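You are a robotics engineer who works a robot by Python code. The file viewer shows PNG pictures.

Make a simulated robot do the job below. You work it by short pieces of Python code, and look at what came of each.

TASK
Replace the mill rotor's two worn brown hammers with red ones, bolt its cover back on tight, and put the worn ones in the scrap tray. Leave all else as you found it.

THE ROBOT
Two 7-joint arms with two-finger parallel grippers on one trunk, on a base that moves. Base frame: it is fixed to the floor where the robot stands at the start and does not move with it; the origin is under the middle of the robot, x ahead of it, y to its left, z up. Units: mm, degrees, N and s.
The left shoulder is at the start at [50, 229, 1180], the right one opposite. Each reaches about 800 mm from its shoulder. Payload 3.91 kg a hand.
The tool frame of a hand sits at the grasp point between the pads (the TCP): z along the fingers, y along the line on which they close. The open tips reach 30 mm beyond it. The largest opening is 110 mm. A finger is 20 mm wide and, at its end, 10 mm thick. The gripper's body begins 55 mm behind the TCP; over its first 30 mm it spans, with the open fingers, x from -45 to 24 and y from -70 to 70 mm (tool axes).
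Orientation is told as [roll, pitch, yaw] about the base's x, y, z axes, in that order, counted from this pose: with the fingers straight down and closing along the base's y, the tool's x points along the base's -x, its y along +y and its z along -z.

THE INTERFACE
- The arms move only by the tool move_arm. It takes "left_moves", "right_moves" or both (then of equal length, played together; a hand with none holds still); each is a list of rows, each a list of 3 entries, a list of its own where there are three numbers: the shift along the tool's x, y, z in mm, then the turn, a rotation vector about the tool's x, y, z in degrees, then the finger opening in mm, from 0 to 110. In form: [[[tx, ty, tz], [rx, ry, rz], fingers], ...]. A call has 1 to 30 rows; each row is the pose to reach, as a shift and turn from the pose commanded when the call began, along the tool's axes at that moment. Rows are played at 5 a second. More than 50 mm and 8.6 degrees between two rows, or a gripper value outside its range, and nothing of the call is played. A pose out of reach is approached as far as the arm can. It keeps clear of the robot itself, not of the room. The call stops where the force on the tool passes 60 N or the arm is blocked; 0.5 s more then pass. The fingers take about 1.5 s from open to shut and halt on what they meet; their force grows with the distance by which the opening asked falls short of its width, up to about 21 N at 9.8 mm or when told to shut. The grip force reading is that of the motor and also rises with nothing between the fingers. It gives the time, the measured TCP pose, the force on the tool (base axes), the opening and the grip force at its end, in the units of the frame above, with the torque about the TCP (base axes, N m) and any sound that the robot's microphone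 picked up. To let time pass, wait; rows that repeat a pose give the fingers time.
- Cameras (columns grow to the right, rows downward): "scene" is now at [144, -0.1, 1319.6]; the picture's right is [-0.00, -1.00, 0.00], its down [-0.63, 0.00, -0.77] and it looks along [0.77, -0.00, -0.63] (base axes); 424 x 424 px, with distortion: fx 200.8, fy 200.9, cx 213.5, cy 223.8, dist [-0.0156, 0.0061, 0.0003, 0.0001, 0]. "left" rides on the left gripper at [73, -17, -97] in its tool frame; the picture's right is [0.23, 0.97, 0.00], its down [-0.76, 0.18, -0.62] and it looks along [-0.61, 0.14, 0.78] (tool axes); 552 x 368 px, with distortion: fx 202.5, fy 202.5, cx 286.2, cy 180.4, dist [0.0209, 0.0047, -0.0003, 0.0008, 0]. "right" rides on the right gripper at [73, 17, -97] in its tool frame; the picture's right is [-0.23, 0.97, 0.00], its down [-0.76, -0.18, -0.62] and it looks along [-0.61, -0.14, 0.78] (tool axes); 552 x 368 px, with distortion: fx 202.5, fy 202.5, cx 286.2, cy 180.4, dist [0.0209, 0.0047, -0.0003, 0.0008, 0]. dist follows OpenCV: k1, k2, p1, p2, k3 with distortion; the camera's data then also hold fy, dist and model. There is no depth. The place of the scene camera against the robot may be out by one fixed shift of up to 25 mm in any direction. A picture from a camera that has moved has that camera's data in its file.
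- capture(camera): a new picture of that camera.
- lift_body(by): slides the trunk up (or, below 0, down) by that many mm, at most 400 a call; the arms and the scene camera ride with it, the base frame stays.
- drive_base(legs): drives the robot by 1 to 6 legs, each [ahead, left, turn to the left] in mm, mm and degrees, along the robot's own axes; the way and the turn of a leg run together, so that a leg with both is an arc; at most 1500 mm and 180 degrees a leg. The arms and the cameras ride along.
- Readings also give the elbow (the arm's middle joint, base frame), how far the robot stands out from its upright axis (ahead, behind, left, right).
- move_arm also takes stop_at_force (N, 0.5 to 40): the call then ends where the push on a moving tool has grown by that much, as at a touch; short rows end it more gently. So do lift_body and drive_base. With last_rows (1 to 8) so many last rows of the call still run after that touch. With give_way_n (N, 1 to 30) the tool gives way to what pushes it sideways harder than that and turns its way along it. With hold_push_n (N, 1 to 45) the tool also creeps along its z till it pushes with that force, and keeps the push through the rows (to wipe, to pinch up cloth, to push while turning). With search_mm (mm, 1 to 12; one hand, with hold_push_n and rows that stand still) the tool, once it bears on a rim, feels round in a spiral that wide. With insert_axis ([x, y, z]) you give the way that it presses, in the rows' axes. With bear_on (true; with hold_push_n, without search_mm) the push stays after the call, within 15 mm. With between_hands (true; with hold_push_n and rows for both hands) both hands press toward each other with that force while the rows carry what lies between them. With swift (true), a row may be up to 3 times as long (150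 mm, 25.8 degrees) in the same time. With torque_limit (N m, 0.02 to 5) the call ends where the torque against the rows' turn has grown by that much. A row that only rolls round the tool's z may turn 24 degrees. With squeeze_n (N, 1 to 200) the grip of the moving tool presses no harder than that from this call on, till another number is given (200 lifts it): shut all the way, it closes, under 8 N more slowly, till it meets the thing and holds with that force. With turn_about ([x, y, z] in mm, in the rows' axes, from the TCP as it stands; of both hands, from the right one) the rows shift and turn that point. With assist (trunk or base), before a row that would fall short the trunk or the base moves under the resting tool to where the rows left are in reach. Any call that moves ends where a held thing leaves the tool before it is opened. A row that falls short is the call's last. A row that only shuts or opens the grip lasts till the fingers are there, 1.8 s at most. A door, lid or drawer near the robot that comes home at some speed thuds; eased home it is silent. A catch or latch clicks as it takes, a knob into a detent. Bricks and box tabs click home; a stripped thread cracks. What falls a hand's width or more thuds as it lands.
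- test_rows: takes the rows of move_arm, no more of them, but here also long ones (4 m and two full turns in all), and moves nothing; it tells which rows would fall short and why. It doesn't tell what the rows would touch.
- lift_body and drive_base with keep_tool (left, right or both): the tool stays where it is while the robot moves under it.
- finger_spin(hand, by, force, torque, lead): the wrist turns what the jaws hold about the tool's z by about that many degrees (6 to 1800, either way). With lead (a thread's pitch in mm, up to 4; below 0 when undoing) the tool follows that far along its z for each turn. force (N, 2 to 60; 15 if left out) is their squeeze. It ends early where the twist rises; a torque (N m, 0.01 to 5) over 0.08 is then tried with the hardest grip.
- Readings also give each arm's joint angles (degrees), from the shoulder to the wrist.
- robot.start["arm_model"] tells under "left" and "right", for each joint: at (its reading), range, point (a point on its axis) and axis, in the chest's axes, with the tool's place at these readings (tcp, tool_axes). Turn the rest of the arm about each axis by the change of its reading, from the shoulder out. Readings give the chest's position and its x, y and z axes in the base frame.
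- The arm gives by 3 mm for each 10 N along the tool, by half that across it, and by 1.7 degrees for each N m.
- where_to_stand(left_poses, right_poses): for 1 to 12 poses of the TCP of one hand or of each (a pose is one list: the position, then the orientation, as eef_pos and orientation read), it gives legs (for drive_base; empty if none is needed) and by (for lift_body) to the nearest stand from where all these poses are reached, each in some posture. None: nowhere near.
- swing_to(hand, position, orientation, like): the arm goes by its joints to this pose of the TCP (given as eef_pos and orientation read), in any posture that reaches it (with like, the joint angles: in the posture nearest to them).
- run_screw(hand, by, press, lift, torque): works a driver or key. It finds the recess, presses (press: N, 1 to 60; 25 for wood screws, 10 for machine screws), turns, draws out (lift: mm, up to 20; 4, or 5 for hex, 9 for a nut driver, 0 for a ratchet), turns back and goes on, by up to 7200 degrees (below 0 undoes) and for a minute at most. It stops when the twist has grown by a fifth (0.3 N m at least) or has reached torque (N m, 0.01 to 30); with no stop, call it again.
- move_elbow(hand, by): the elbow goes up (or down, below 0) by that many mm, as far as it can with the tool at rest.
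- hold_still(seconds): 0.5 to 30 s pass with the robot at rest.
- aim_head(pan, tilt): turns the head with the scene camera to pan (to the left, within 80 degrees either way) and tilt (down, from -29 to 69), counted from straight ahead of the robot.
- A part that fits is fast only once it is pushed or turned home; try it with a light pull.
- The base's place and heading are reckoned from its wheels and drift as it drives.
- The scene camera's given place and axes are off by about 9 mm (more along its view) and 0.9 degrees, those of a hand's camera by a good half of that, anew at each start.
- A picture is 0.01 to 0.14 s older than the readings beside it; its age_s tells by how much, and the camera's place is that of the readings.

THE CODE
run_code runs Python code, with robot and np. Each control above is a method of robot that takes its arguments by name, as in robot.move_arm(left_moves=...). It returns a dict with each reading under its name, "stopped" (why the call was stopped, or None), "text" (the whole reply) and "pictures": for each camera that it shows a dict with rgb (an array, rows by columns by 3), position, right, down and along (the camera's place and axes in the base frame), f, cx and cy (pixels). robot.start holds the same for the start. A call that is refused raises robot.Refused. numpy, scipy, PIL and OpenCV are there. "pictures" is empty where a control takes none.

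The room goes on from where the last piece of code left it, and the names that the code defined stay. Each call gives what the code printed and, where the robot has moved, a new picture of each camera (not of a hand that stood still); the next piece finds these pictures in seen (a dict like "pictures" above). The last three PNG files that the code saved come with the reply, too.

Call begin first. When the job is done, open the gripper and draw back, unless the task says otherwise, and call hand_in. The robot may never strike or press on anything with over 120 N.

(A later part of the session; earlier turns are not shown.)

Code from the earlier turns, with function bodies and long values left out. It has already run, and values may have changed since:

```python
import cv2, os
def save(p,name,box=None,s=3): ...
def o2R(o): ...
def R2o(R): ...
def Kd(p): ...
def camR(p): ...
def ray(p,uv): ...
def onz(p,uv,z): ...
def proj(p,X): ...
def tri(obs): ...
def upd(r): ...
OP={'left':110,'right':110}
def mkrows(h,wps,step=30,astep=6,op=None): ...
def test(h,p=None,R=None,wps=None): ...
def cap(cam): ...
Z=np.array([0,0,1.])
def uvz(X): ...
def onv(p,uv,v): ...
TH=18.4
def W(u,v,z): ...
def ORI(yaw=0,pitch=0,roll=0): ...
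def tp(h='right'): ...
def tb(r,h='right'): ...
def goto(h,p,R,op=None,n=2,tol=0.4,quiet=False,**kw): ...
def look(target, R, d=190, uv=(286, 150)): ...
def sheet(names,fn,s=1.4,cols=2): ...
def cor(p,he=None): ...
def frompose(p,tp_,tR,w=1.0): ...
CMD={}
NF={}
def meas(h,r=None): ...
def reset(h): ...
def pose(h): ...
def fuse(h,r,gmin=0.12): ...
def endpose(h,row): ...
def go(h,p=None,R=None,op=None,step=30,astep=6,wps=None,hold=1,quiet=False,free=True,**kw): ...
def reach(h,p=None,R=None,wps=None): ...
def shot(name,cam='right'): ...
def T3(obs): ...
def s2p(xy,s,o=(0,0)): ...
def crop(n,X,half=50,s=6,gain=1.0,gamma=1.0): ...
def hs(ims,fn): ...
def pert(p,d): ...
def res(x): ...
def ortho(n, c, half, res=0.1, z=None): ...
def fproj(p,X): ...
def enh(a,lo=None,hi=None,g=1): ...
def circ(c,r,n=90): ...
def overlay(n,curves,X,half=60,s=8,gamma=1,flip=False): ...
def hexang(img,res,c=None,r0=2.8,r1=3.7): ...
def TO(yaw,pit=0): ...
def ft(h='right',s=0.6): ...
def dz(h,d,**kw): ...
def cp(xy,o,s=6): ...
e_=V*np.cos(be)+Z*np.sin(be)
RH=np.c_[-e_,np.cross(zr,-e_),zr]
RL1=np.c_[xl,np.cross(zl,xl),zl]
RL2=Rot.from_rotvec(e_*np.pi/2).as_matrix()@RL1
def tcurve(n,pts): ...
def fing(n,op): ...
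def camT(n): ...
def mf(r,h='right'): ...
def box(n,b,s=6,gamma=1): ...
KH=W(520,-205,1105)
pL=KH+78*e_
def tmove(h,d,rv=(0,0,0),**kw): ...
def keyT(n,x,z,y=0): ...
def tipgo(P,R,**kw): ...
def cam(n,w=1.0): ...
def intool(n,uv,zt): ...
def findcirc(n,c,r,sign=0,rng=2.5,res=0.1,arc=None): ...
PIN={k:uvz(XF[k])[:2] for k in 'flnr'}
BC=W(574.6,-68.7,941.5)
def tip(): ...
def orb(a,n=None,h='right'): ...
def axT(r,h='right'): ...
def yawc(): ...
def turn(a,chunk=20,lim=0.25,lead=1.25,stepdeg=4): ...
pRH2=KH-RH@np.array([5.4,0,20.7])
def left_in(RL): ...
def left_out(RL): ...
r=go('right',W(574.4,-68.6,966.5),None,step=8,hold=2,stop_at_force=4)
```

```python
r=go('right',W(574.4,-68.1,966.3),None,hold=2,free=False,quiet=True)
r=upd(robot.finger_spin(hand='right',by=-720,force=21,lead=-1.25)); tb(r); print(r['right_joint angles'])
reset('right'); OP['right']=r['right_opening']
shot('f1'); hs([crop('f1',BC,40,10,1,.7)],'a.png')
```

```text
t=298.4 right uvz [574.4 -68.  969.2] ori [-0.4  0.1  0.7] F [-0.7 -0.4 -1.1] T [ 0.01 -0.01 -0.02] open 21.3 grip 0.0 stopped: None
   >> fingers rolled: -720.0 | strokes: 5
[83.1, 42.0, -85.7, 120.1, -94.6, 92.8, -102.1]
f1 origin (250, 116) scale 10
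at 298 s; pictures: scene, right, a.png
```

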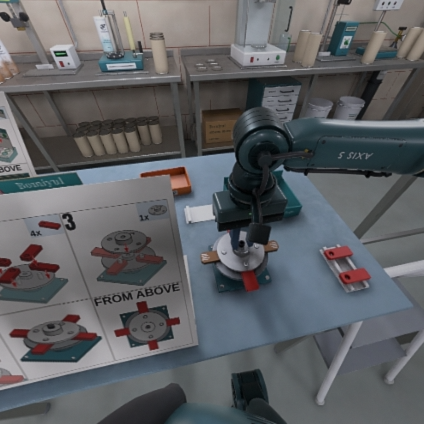

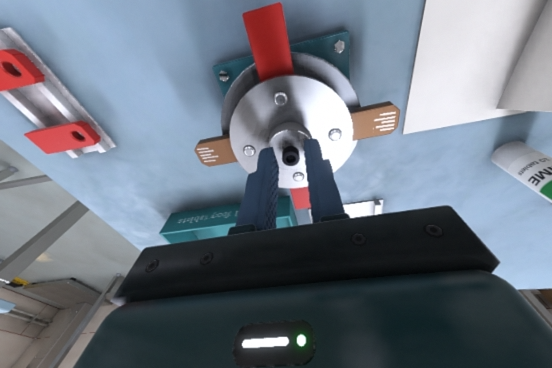

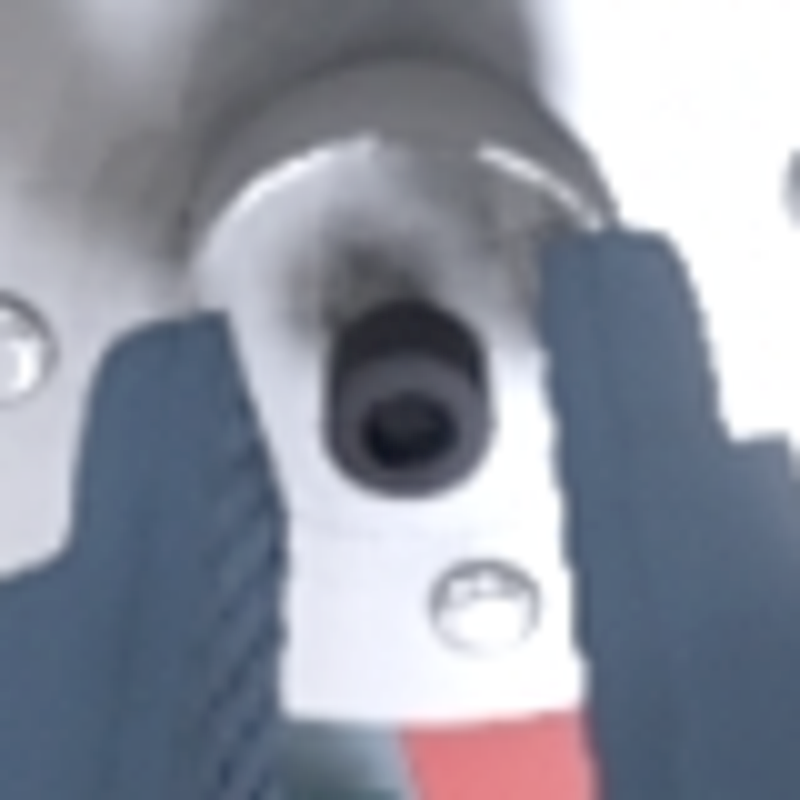

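```python
r=upd(robot.finger_spin(hand='right',by=-1800,force=21,lead=-1.25)); tb(r); print(r['right_joint angles'])
reset('right'); OP['right']=r['right_opening']
shot('f2'); hs([crop('f2',BC+Z*5,40,10,1,.7)],'a.png')
```

```text
t=336.4 right uvz [573.2 -68.7 976.4] ori [-0.2  0.3 51. ] F [-0.3  0.2  0.4] T [-0.04 -0.02  0.01] open 12.3 grip 21.0 stopped: it has come off its thread and is still held
   >> fingers rolled: -590.0 | strokes: 4 | stopped: it has come off its thread and is still held
[77.3, 41.4, -77.8, 120.4, -96.4, 98.3, -152.9]
f2 origin (249, 115) scale 10
at 336 s; pictures: scene, right, a.png
```

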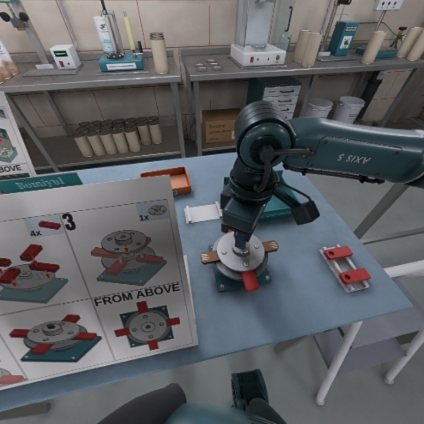

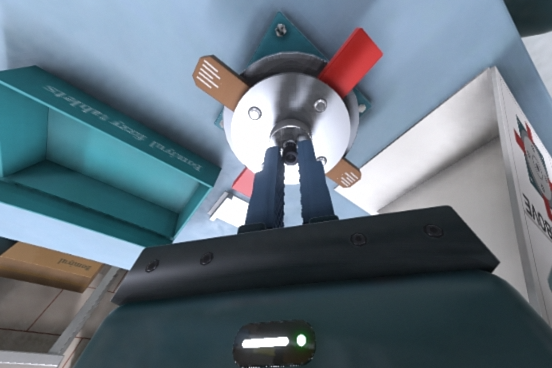

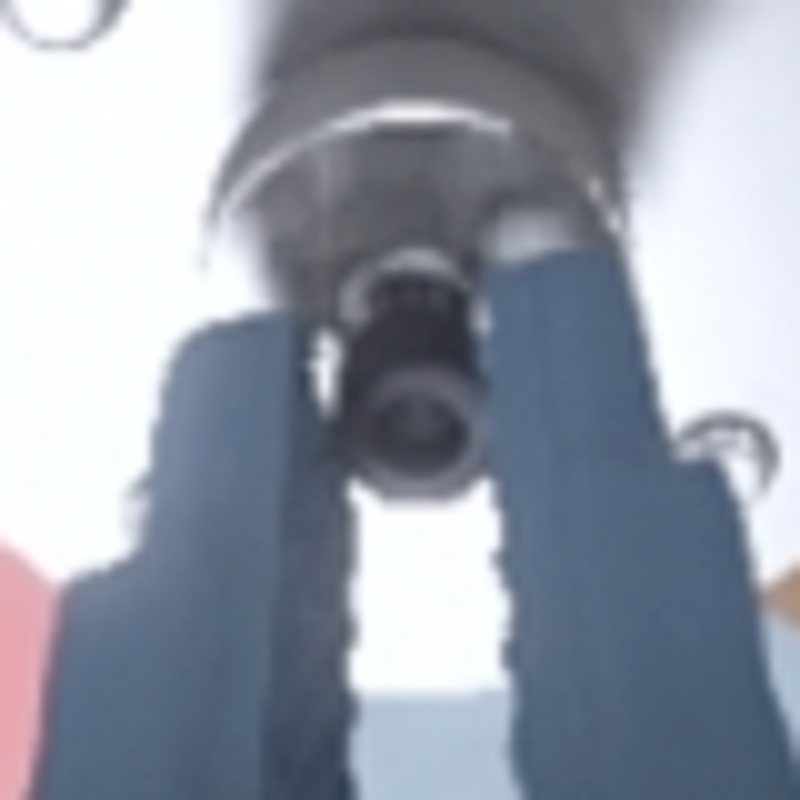

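```python
OP['right']=0
for i in range(8):
    r=dz('right',-1,hold=3,quiet=True,free=False); F=mf(r); print(uvz(CMD['right'][0]),F,r['right_opening'])
    if F[2]>1.2: break
r=go('right',None,None,op=30,hold=3,free=False,quiet=True,squeeze_n=200)
shot('f3')
r=go('right',W(574.4,-68.4,1005),TO(45),op=56,quiet=True)
r=go('right',None,TO(-45),astep=8,quiet=True)
r=go('right',None,TO(-135),astep=8,hold=2)
shot('f4'); hs([crop('f3',BC+Z*5,40,8,1,.7),crop('f4',BC+Z*5,40,8,1,.7)],'a.png')
n='f4';print(n,[ (findcirc(n,(*PIN[k],921),4.1,-1)[0]-PIN[k]).round(1) for k in 'flnr'])
```

```text
[573.2  -68.75 975.4 ] [ 0.29 -0.01  0.  ] 12.3
[573.2  -68.75 974.4 ] [-0.22  0.26  0.  ] 12.3
[573.2  -68.75 973.4 ] [ 0.89 -0.14  0.08] 12.3
[573.2  -68.75 972.4 ] [ 0.73 -0.15 -0.2 ] 12.3
[573.2  -68.75 971.4 ] [ 0.26 -0.39  1.66] 12.3
t=348.9 right uvz [ 575.7  -67.9 1005.5] ori [  -0.2   -0.2 -135. ] F [ 0.1 -0.6 -0.3] T [-0.01 -0.03  0.  ] open 56.3 grip 0.1 stopped: None
      cmd [ 575.15  -67.52 1005.35] [  -0.05   -0.05 -135.  ] J [80.2, 41.1, -76.3, 119.8, -92.5, 100.0, 33.3]
f3 origin (249, 119) scale 8
f4 origin (251, 97) scale 8
f4 [array([-0.9,  0.1]), array([-1. ,  0.6]), array([-0.9,  0. ]), array([-0.8, -0.1])]
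at 349 s; pictures: scene, right, a.png
```

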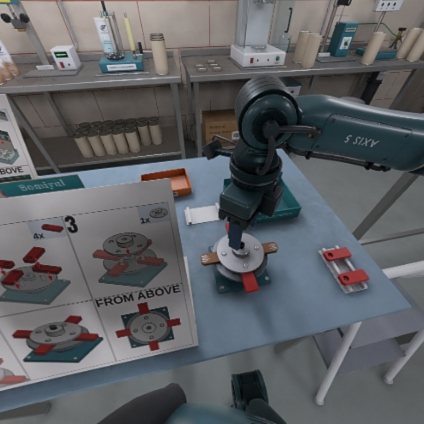

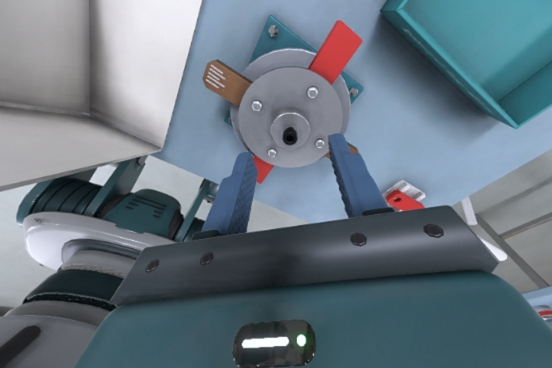

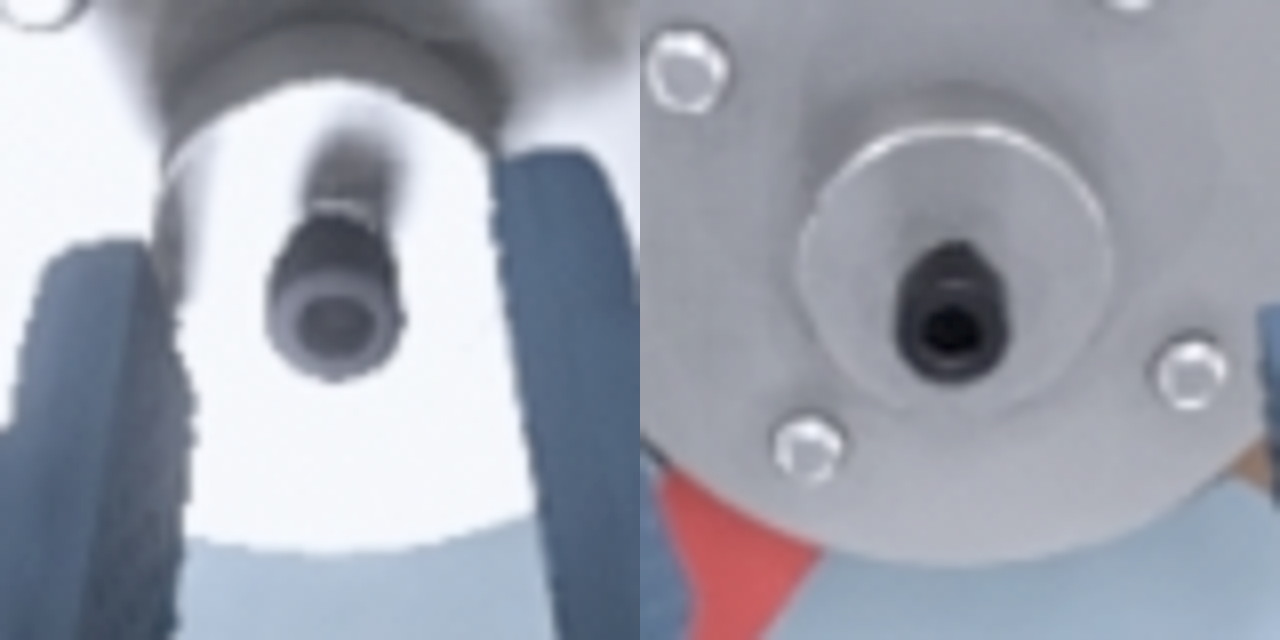

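```python
def vfix(n,ks='flnr',zz=921,apply=True):
    d=np.array([findcirc(n,(*PIN[k],zz),4.1,-1)[0]-PIN[k] for k in ks]); m=np.median(d,0); print('pin offsets',d.round(1).tolist(),'->',m)
    if apply: CMD['right']=(CMD['right'][0]-W(m[0],m[1],0),CMD['right'][1]); NF['right']=8
    return m
vfix('f4')
RCV=TO(-135)
r=go('right',W(574.4,-68.4,952.3),RCV,step=8,hold=2,stop_at_force=4,free=False)
r=go('right',None,None,op=0,hold=4,free=False); print(mf(r))
shot('v0'); PCV0=CMD['right']
for d in (1,1,1,1,2,2,2,3):
    r=dz('right',d,hold=3,quiet=True,free=False); F=mf(r); print(uvz(CMD['right'][0]),F,r['right_wrist_torque'],r['right_opening'],r['stopped'])
    if F[2]<-9 or r['stopped']: break
shot('v1'); hs([box('v0',(200,60,380,220),4,.8),box('v1',(200,60,380,220),4,.8)],'a.png')
```

```text
pin offsets [[-0.9, 0.1], [-1.0, 0.6], [-0.9, 0.0], [-0.8, -0.1]] -> [-0.9   0.05]
t=351.6 right uvz [572.9 -67.1 951.9] ori [  -0.2   -0.2 -134.9] F [ 0.2 -0.5 -0.3] T [-0.05  0.02 -0.02] open 56.3 grip 0.0 stopped: None
      cmd [574.4 -68.4 952.3] [   0.    0. -135.] J [74.4, 41.7, -80.4, 120.0, -100.3, 95.0, 32.4]
t=353.2 right uvz [573.  -68.6 950.9] ori [  -0.1   -0.2 -135. ] F [ 1.  -1.7  1.1] T [-0.03 -0.02 -0.07] open 35.9 grip 20.7 stopped: None
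      cmd [574.4 -68.4 952.3] [   0.    0. -135.] J [74.4, 41.7, -80.5, 120.0, -100.5, 95.1, 32.4]
[ 1.47 -1.53 -0.01]
[574.4 -68.4 953.3] [ 2.1  -2.82 -1.8 ] [-0.03, -0.05, -0.02] 35.9 None
[574.4 -68.4 954.3] [ 2.4  -1.96 -4.27] [-0.03, -0.07, 0.01] 35.9 None
[574.4 -68.4 955.3] [ 2.95 -0.42 -4.82] [-0.03, -0.08, -0.04] 35.9 None
[574.4 -68.4 956.3] [ 3.49 -0.19 -4.94] [0.01, -0.07, -0.05] 35.9 None
[574.4 -68.4 958.3] [ 1.05 -0.02 -3.63] [-0.01, 0.01, 0.0] 35.9 None
[574.4 -68.4 960.3] [-0.25 -0.09 -3.84] [0.02, -0.04, 0.01] 35.9 None
[574.4 -68.4 962.3] [ 0.11 -0.05 -3.55] [0.0, 0.01, -0.01] 35.9 None
[574.4 -68.4 965.3] [-0.13  0.02 -3.79] [-0.01, 0.04, 0.02] 35.9 None
at 360 s; pictures: scene, right, a.png
```

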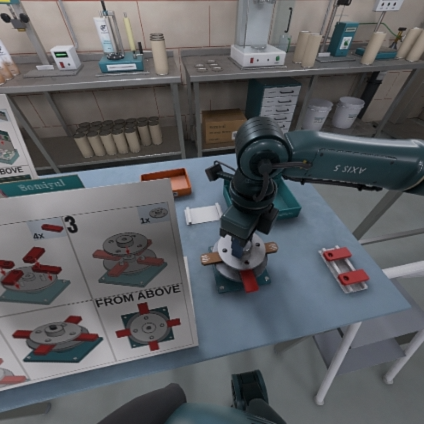

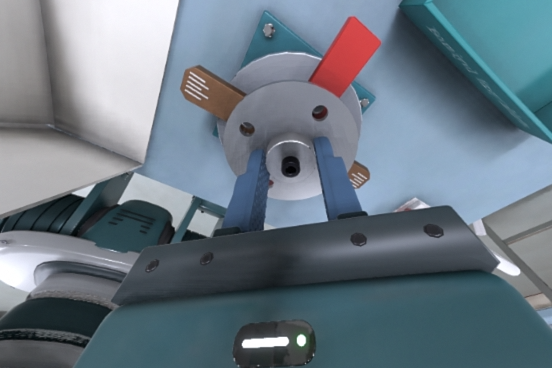

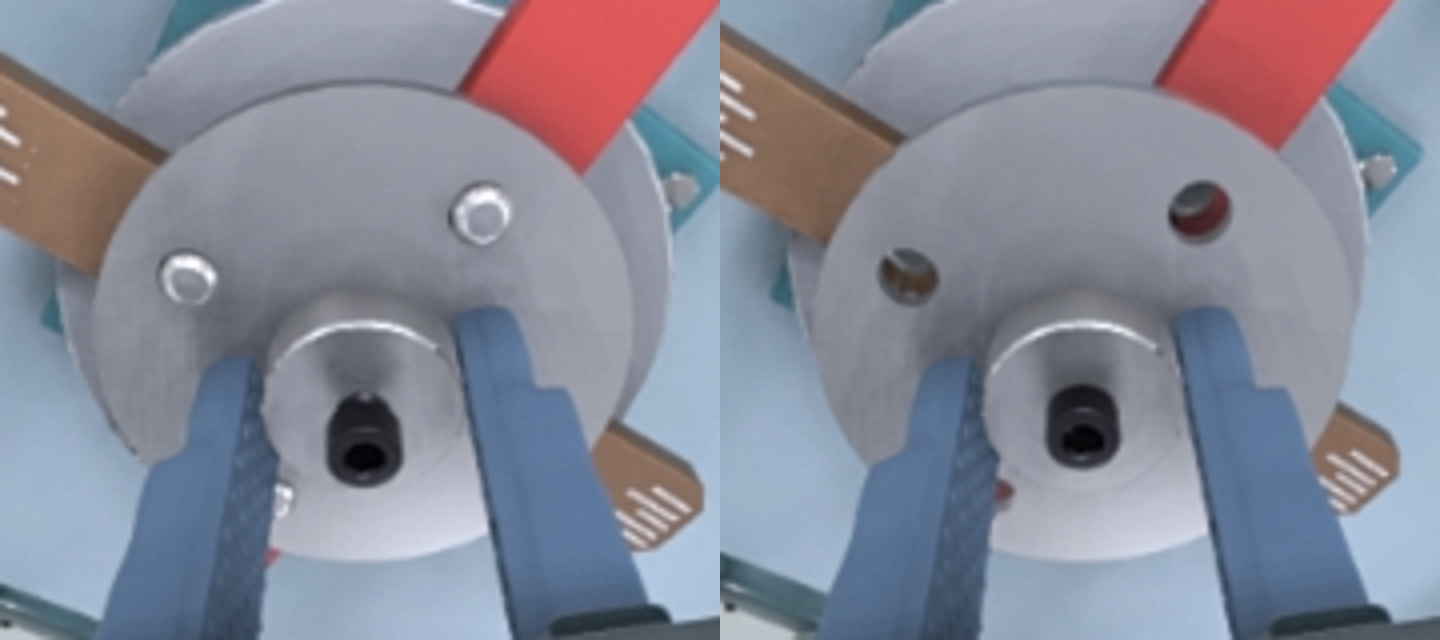

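```python
for uv in [s2p((262,288),2.5),s2p((360,267),2.5),s2p((441,460),2.5),s2p((355,480),2.5)]: print(uvz(onz(cam('r1'),uv,862)))
CP=W(478,-198,0)
w=[(W(574.4,-68.4,982),None),(CP+Z*982,None),(CP+Z*897,None)]
assert reach('right',wps=w)
r=go('right',wps=w[:2],step=8); print(mf(r))
r=go('right',CP+Z*910,None,step=7,hold=3); print(mf(r))
shot('v2')
for i in range(14):
    r=dz('right',-1.5,hold=3,quiet=True,free=False); F=mf(r); print(uvz(CMD['right'][0]),F,r['right_wrist_torque'],r['right_opening'],r['stopped'])
    if F[2]>-0.5 or r['stopped']: break
shot('v3'); hs([box('v2',(200,60,380,220),4,.8),box('v3',(200,60,380,220),4,.8)],'a.png')
```

```text
[ 458.82 -333.56  862.  ]
[ 460.07 -274.92  862.  ]
[ 570.   -274.49  862.  ]
[ 572.29 -333.43  862.  ]
t=365.6 right uvz [ 476.7 -198.8  982.7] ori [  -0.2   -0.2 -134.9] F [-0.4  0.1 -2.6] T [-0.02  0.01  0.02] open 35.9 grip 21.1 stopped: None
      cmd [ 477.84 -198.1   982.08] [  -0.02   -0.02 -134.99] J [72.0, 77.7, -73.6, 143.5, -93.0, 92.4, 20.6]
[-0.38  0.13 -2.6 ]
t=368.5 right uvz [ 476.3 -197.5  910.1] ori [  -0.2   -0.2 -134.9] F [-0.3  0.6 -5.2] T [ 0.   -0.02  0.02] open 35.9 grip 20.8 stopped: None
      cmd [ 477.8  -197.94  910.01] [  -0.05   -0.05 -134.98] J [61.5, 76.1, -80.7, 140.7, -108.4, 83.7, 20.6]
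[-0.16 -0.   -4.17]
[ 477.8  -197.94  908.51] [-0.11 -0.18 -3.89] [-0.02, -0.01, -0.01] 35.9 None
[ 477.8  -197.94  907.01] [ 0.11 -0.11 -3.87] [0.04, 0.01, 0.0] 35.9 None
[ 477.8  -197.94  905.51] [-0.37  0.02 -3.91] [-0.01, 0.02, -0.01] 35.9 None
[ 477.8  -197.94  904.01] [-0.17  0.38 -3.78] [0.02, 0.0, 0.01] 35.9 None
[ 477.8  -197.94  902.51] [ 0.1  -0.22 -3.88] [0.02, 0.03, 0.0] 35.9 None
[ 477.8  -197.94  901.01] [ 0.01 -0.13 -3.98] [0.03, -0.03, -0.02] 35.9 None
[ 477.8  -197.94  899.51] [ 0.05  0.02 -3.58] [-0.02, 0.0, 0.0] 35.9 None
[ 477.8  -197.94  898.01] [ 0.02 -0.06 -4.14] [0.0, 0.0, -0.01] 35.9 None
[ 477.8  -197.94  896.51] [-0.28 -0.13 -3.24] [-0.06, -0.04, 0.01] 35.9 None
[ 477.8  -197.94  895.01] [ 0.42  0.02 -0.07] [-0.07, -0.09, 0.0] 35.9 None
at 378 s; pictures: scene, right, a.png
```

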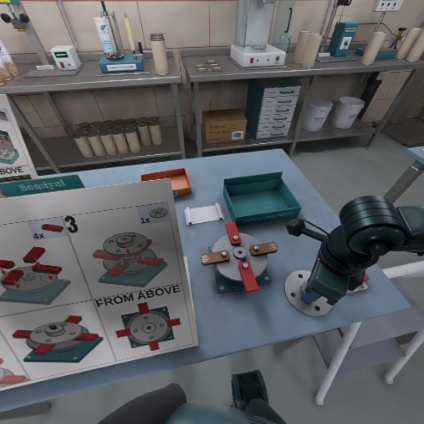

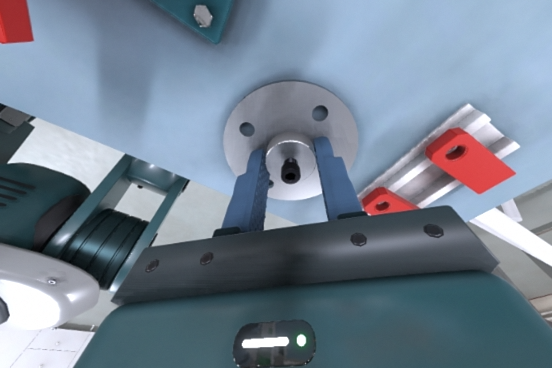

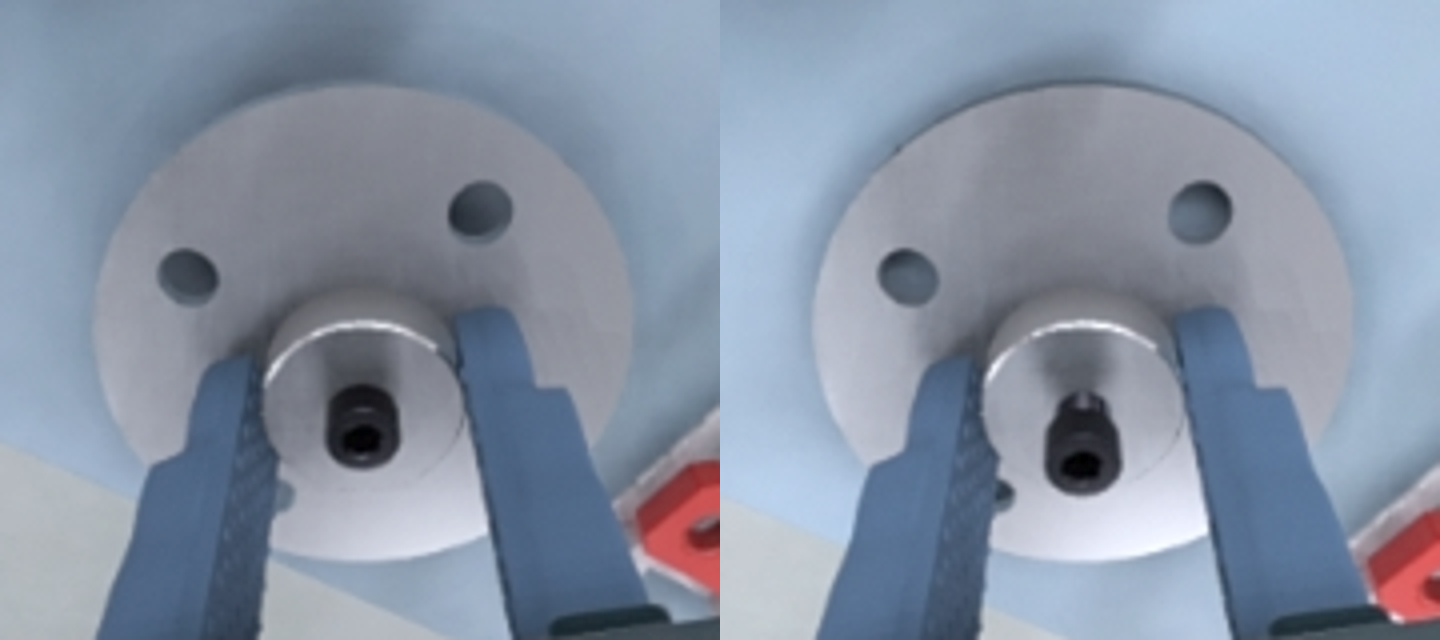

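```python
PCV1=CMD['right']
r=go('right',None,None,op=56,hold=3,free=False,quiet=True); shot('v4')
r=dz('right',90,step=15,quiet=True)
r=go('right',W(570,-110,990),TO(-180),quiet=True)
r=go('right',W(560,-65,975),TO(-180,10),op=80,hold=2); shot('o0')
r=go('right',W(574,-75,975),TO(-270,5),hold=2); shot('o1')
r=go('right',W(560,-200,985),TO(-230,0),quiet=True)
r=go('right',W(520,-300,955),TO(-180,10),hold=2); shot('s0')
r=go('right',W(525,-305,945),TO(-240,5),hold=2); shot('s1')
sheet(['o0','o1','s0','s1'],'a.png')
```

```text
t=383.5 right uvz [560.9 -65.8 974.6] ori [   0.2    9.9 -179.9] F [ 0.2  0.  -0.2] T [-0.06 -0.   -0.02] open 79.8 grip 0.0 stopped: None
      cmd [560.11 -65.1  974.95] [   0.02    9.99 -179.99] J [74.5, 42.7, -78.6, 129.5, -108.2, 97.0, 84.4]
t=387.3 right uvz [573.1 -75.7 975.1] ori [-0.1  5.  90.1] F [-0.2 -0.3 -0.1] T [-0.02 -0.03  0.01] open 79.8 grip 0.0 stopped: None
      cmd [573.89 -75.08 975.01] [-0.01  5.   90.01] J [75.0, 39.5, -76.8, 119.9, -99.4, 103.7, 168.7]
t=391.6 right uvz [ 521.  -300.5  955.5] ori [   0.2   10.1 -179.9] F [ 0.1 -0.7  0.6] T [ 0.01  0.01 -0.02] open 79.8 grip 0.0 stopped: None
      cmd [ 520.12 -300.06  955.06] [   0.02   10.01 -179.99] J [63.9, 95.2, -74.3, 134.2, -102.5, 73.5, 41.9]
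t=394.3 right uvz [ 523.9 -305.1  943.7] ori [  0.    4.7 120. ] F [ 0.4  0.2 -0.3] T [ 0.    0.01 -0.03] open 79.8 grip 0.1 stopped: None
      cmd [ 524.87 -305.01  944.84] [  0.     4.96 120.  ] J [61.8, 88.3, -71.9, 129.1, -101.7, 83.7, 102.3]
at 394 s; pictures: scene, right, a.png
```

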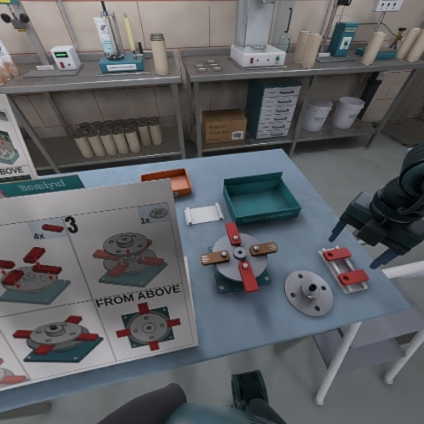

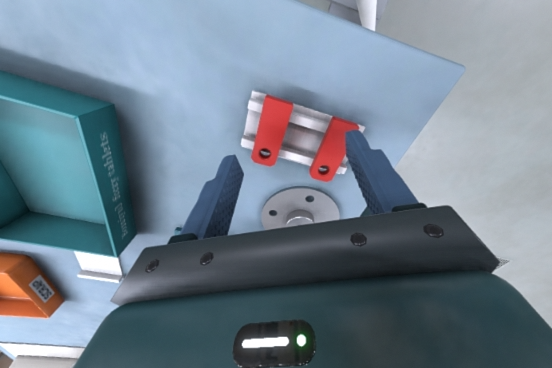

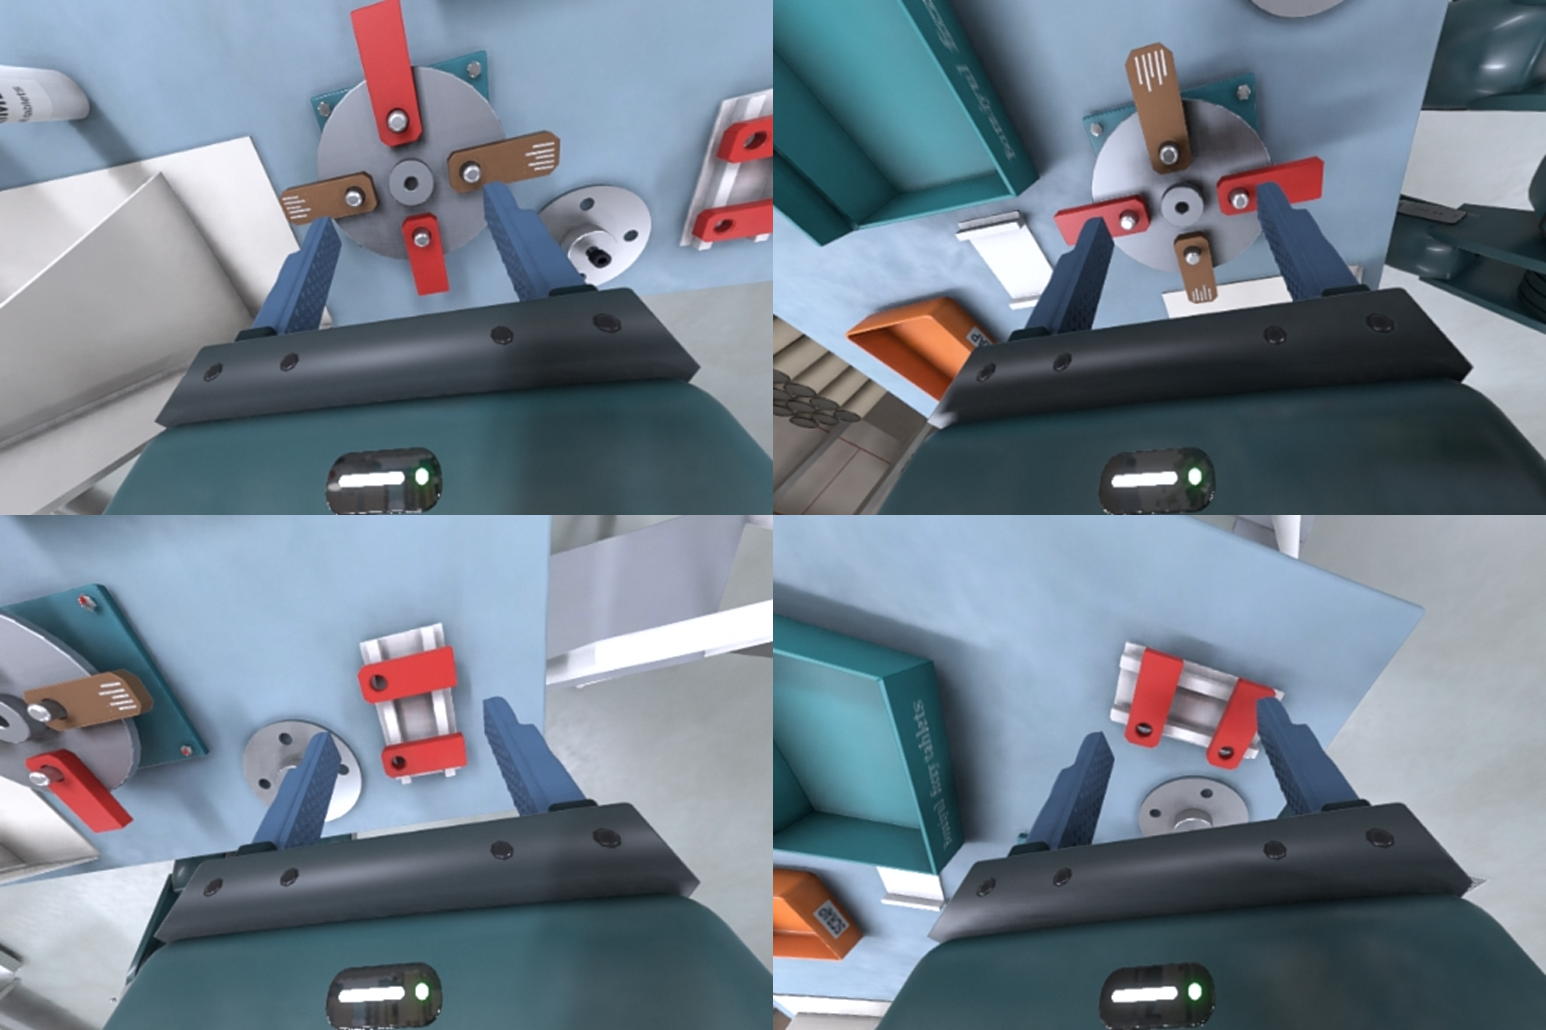

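```python
for n in ('o0','o1'): vfix(n,apply=False)
print('spare holes')
T3([('s0',s2p((378,683),1.4,(0,515))),('s1',s2p((1144,729),1.4,(773,515))),('r1',s2p((389,431),2.5)),('c1',s2p((946,223),1.4,(773,0))),('c5',s2p((1529,153),1.4,(773,0)))])
T3([('s0',s2p((398,763),1.4,(0,515))),('s1',s2p((1227,753),1.4,(773,515))),('r1',s2p((340,320),2.5)),('c1',s2p((930,155),1.4,(773,0))),('c5',s2p((1521,244),1.4,(773,0)))])
print('brown tip corners')
T3([('o0',s2p((397,0),1.4)),('o1',s2p((1056,214),1.4,(773,0)))])
T3([('o0',s2p((448,291),1.4)),('o1',s2p((1320,160),1.4,(773,0))),('s0',s2p((122,827),1.4,(0,515))),('d2',s2p((550,653),1.4,(0,515)))])
def grid(a,c,half,res,stp=10):
    a=np.ascontiguousarray(a); N=a.shape[0]
    for u in range(int(np.ceil((c[0]-half)/stp))*stp,int(c[0]+half),stp):
        y=int((c[0]+half-u)/res); cv2.line(a,(0,y),(12,y),(0,255,0),1); cv2.putText(a,str(u),(14,y+4),0,0.4,(0,120,0),1)
        for v in range(int(np.ceil((c[1]-half)/stp))*stp,int(c[1]+half),stp):
            x=int((c[1]+half-v)/res); cv2.circle(a,(x,y),1,(0,255,0),-1)
    for v in range(int(np.ceil((c[1]-half)/stp))*stp,int(c[1]+half),stp):
        x=int((c[1]+half-v)/res); cv2.putText(a,str(v),(x-14,12),0,0.4,(0,120,0),1)
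    return a
def og(n,c,half,res,stp=10): return grid(ortho(n,c,half,res),c,half,res,stp)
hs([og('o0',(574.4,-68.4,913.5),105,0.25,20),og('o1',(574.4,-68.4,913.5),105,0.25,20)],'a.png')
hs([og('s0',(515,-305,882),65,0.16),og('s1',(515,-305,882),65,0.16)],'b.png')
hs([og('d2',(880,60,885),120,0.3,20),og('c7',(880,60,885),120,0.3,20)],'c.png')
```

```text
pin offsets [[-0.8, -0.1], [-0.9, 0.4], [-0.9, 0.2], [-0.9, -0.1]] -> [-0.9   0.05]
pin offsets [[0.7, -0.4], [0.9, 0.4], [0.6, 0.3], [0.7, 0.4]] -> [0.7  0.35]
spare holes
[ 544.47 -283.72  879.37] [0.4, 0.3, 0.2, 0.7, 0.7]
[ 484.42 -283.38  879.56] [0.7, 0.5, 0.2, 0.5, 1.0]
brown tip corners
[659.19 -79.83 910.93] [0.2, 0.2]
[489.69 -79.2  914.51] [1.0, 1.9, 0.1, 1.1]
at 394 s; pictures: a.png, b.png, c.png
```

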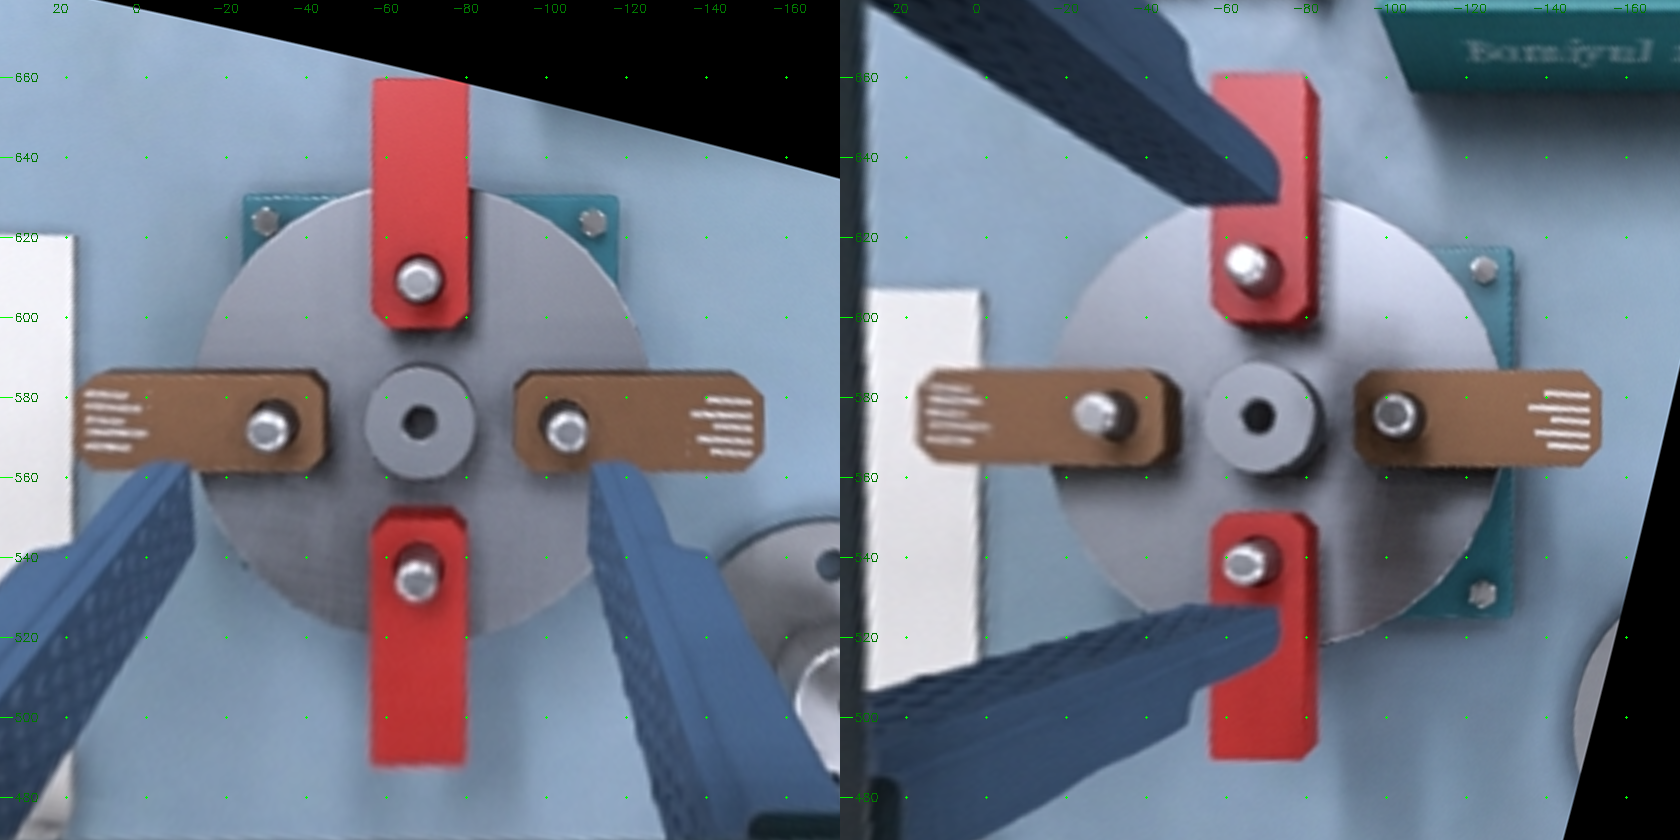

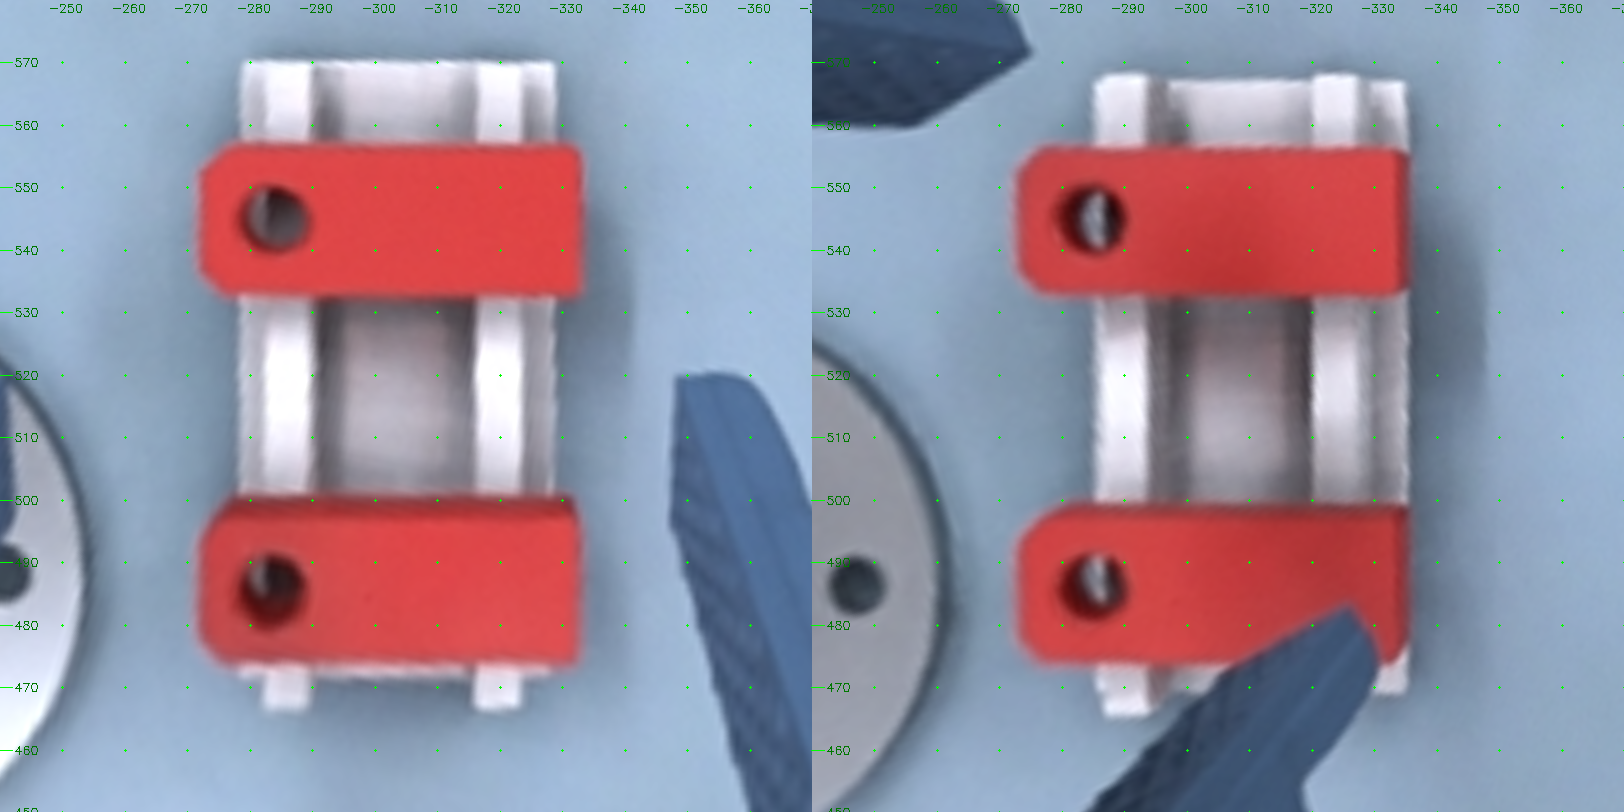

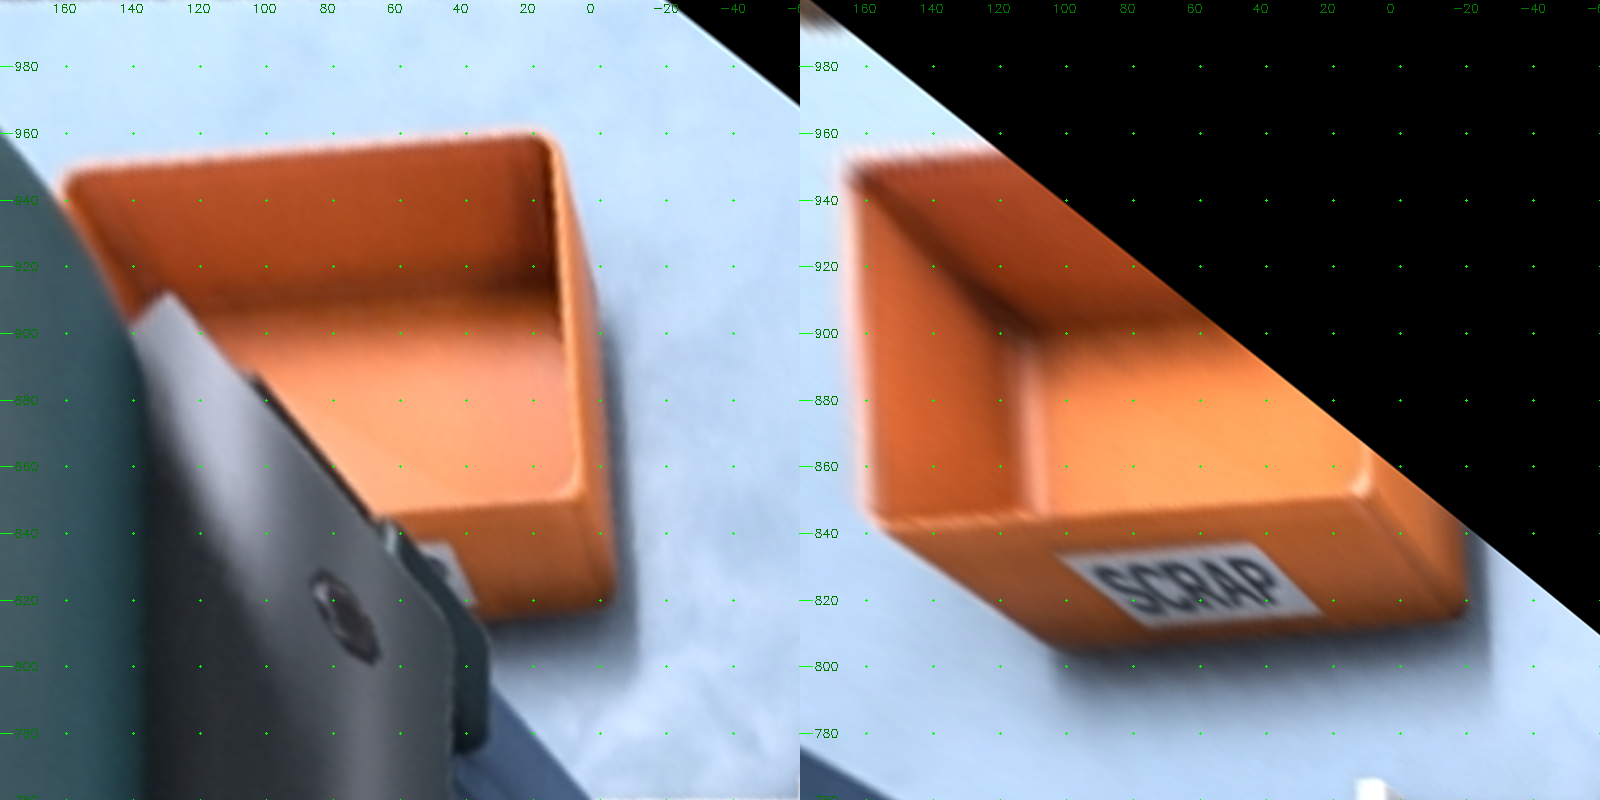

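```python
FT=np.array([0,0,31.])
def ftip(P,R): return P-R@FT
RW=TO(-90,25); RS=TO(-162,25)
pR=ftip(W(574.4,-68.4-66,902.5),RW); pLw=ftip(W(574.4,-68.4+74,902),RW)
pS1=ftip(W(885,40,862),RS); pS2=ftip(W(885,80,862),RS)
r=go('right',W(550,-230,1010),TO(-180),quiet=True)
r=upd(robot.move_elbow(hand='right',by=100)); print(r['right_joint angles'],uvz(np.array(r['right_elbow'])),r['stopped'])
r=go('right',pR+Z*60,RW,op=42,hold=2)
print(reach('right',wps=[(pR,RW),(pR+Z*70,RW),(W(700,-60,1000),RS),(pS1+Z*60,RS),(pS1,RS)]))
print(reach('right',wps=[(pLw+Z*60,RW),(pLw,RW),(pLw+Z*70,RW),(W(700,-30,1000),RS),(pS2+Z*60,RS),(pS2,RS)]))
r=go('right',pR+Z*30,RW,hold=2,step=10); shot('w0'); vfix('w0','fln')
hs([og('w0',(574.4,-100,913),70,0.2,20)],'a.png')
```

```text
[134.2, 68.9, -136.7, 127.7, -81.3, 77.7, 52.4] [ 349.99 -451.14 1260.9 ] None
t=402.7 right uvz [ 573.4 -147.5  990.3] ori [ -0.1  25.  -90.3] F [ 0.3 -0.3  0. ] T [-0.01 -0.03 -0.04] open 42.1 grip 0.0 stopped: None
      cmd [ 574.29 -147.51  990.56] [ -0.01  25.   -90.04] J [110.4, 68.8, -118.2, 122.2, -71.1, 59.6, -44.2]
True
True
t=403.8 right uvz [ 572.7 -148.2  958.8] ori [ -0.2  24.9 -90.4] F [-0.2 -0.3 -0.4] T [ 0.   -0.03  0.01] open 42.1 grip 0.1 stopped: None
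      cmd [ 574.19 -147.59  960.38] [ -0.02  24.99 -90.05] J [106.1, 68.3, -119.8, 121.5, -74.5, 55.4, -44.9]
pin offsets [[1.1, 0.9], [0.1, 1.2], [-0.1, 1.3]] -> [0.1 1.2]
at 404 s; pictures: scene, right, a.png
```

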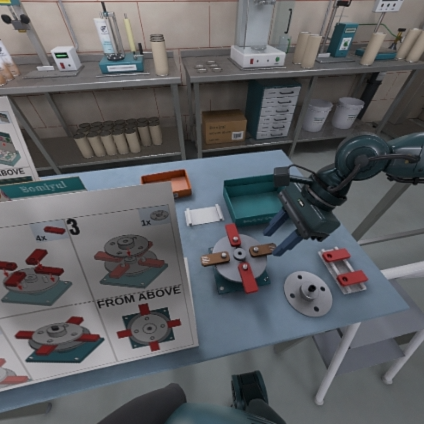

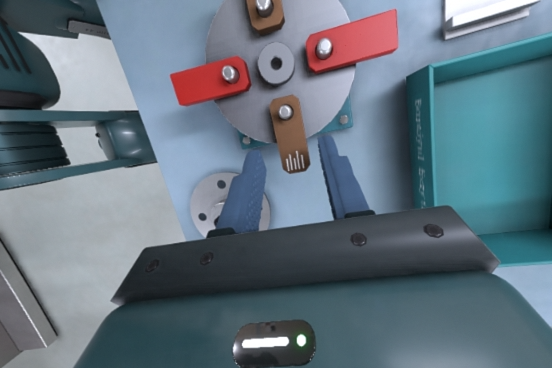

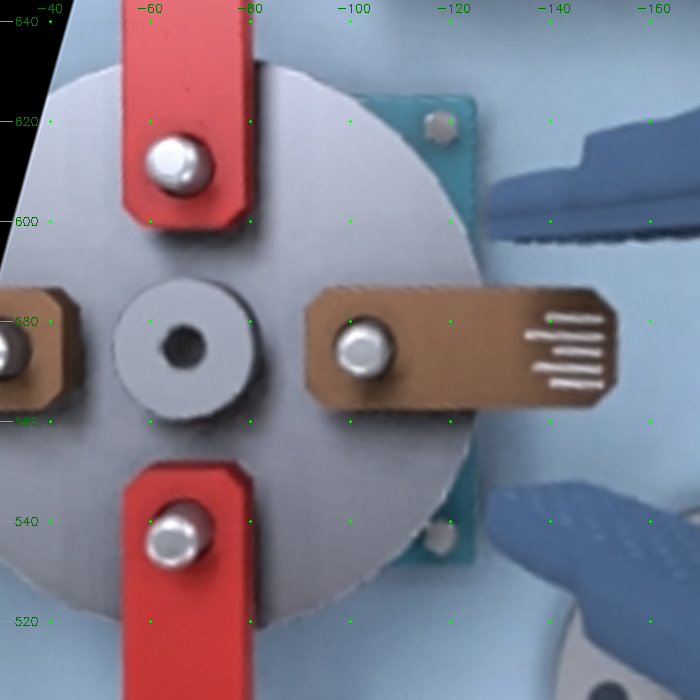

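```python
def lift_off(steps=(1.5,1.5,2,3,3,3,3,4),lim=-6):
    for d in steps:
        r=dz('right',d,hold=3,quiet=True,free=False); F=mf(r); print(uvz(CMD['right'][0]),F,r['right_opening'],r['stopped'])
        if F[2]<lim or r['stopped'] or r['right_opening']<20: return False
    return True
r=go('right',pR,RW,step=6,hold=2,stop_at_force=3,free=False)
assert not r['stopped']
r=go('right',None,None,op=0,hold=4,free=False); print(mf(r)); shot('w1')
ok=lift_off(); shot('w2')
hs([box('w1',(210,60,370,220),4,.8),box('w2',(210,60,370,220),4,.8)],'a.png')
```

```text
t=405.6 right uvz [ 575.1 -148.1  930.1] ori [ -0.2  24.9 -90.3] F [-0.  -0.4 -0.5] T [-0.   -0.01  0.03] open 42.1 grip 0.0 stopped: None
      cmd [ 574.4 -147.5  930.6] [  0.  25. -90.] J [101.9, 66.8, -121.0, 120.0, -77.4, 51.4, -45.5]
t=407.2 right uvz [ 574.5 -147.6  930.2] ori [ -0.1  24.9 -90.1] F [-1.4 -0.5 -0.4] T [ 0.01 -0.01 -0.01] open 23.6 grip 21.8 stopped: None
      cmd [ 574.4 -147.5  930.6] [  0.  25. -90.] J [101.8, 66.6, -120.9, 119.9, -77.2, 51.5, -45.8]
[ 0.09 -0.23 -0.25]
[ 574.4 -147.5  932.1] [-0.55 -0.11 -0.63] 23.6 None
[ 574.4 -147.5  933.6] [-0.83  0.21 -0.66] 23.6 None
[ 574.4 -147.5  935.6] [-0.22  0.25 -0.88] 23.6 None
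[ 574.4 -147.5  938.6] [ 0.07  0.27 -1.19] 23.6 None
[ 574.4 -147.5  941.6] [-1.   -2.29 -1.81] 23.6 None
[ 574.4 -147.5  944.6] [-1.01 -2.97 -1.86] 23.6 None
[ 574.4 -147.5  947.6] [-0.12 -0.01 -0.63] 23.6 None
[ 574.4 -147.5  951.6] [ 0.06  0.34 -1.06] 23.6 None
at 414 s; pictures: scene, right, a.png
```

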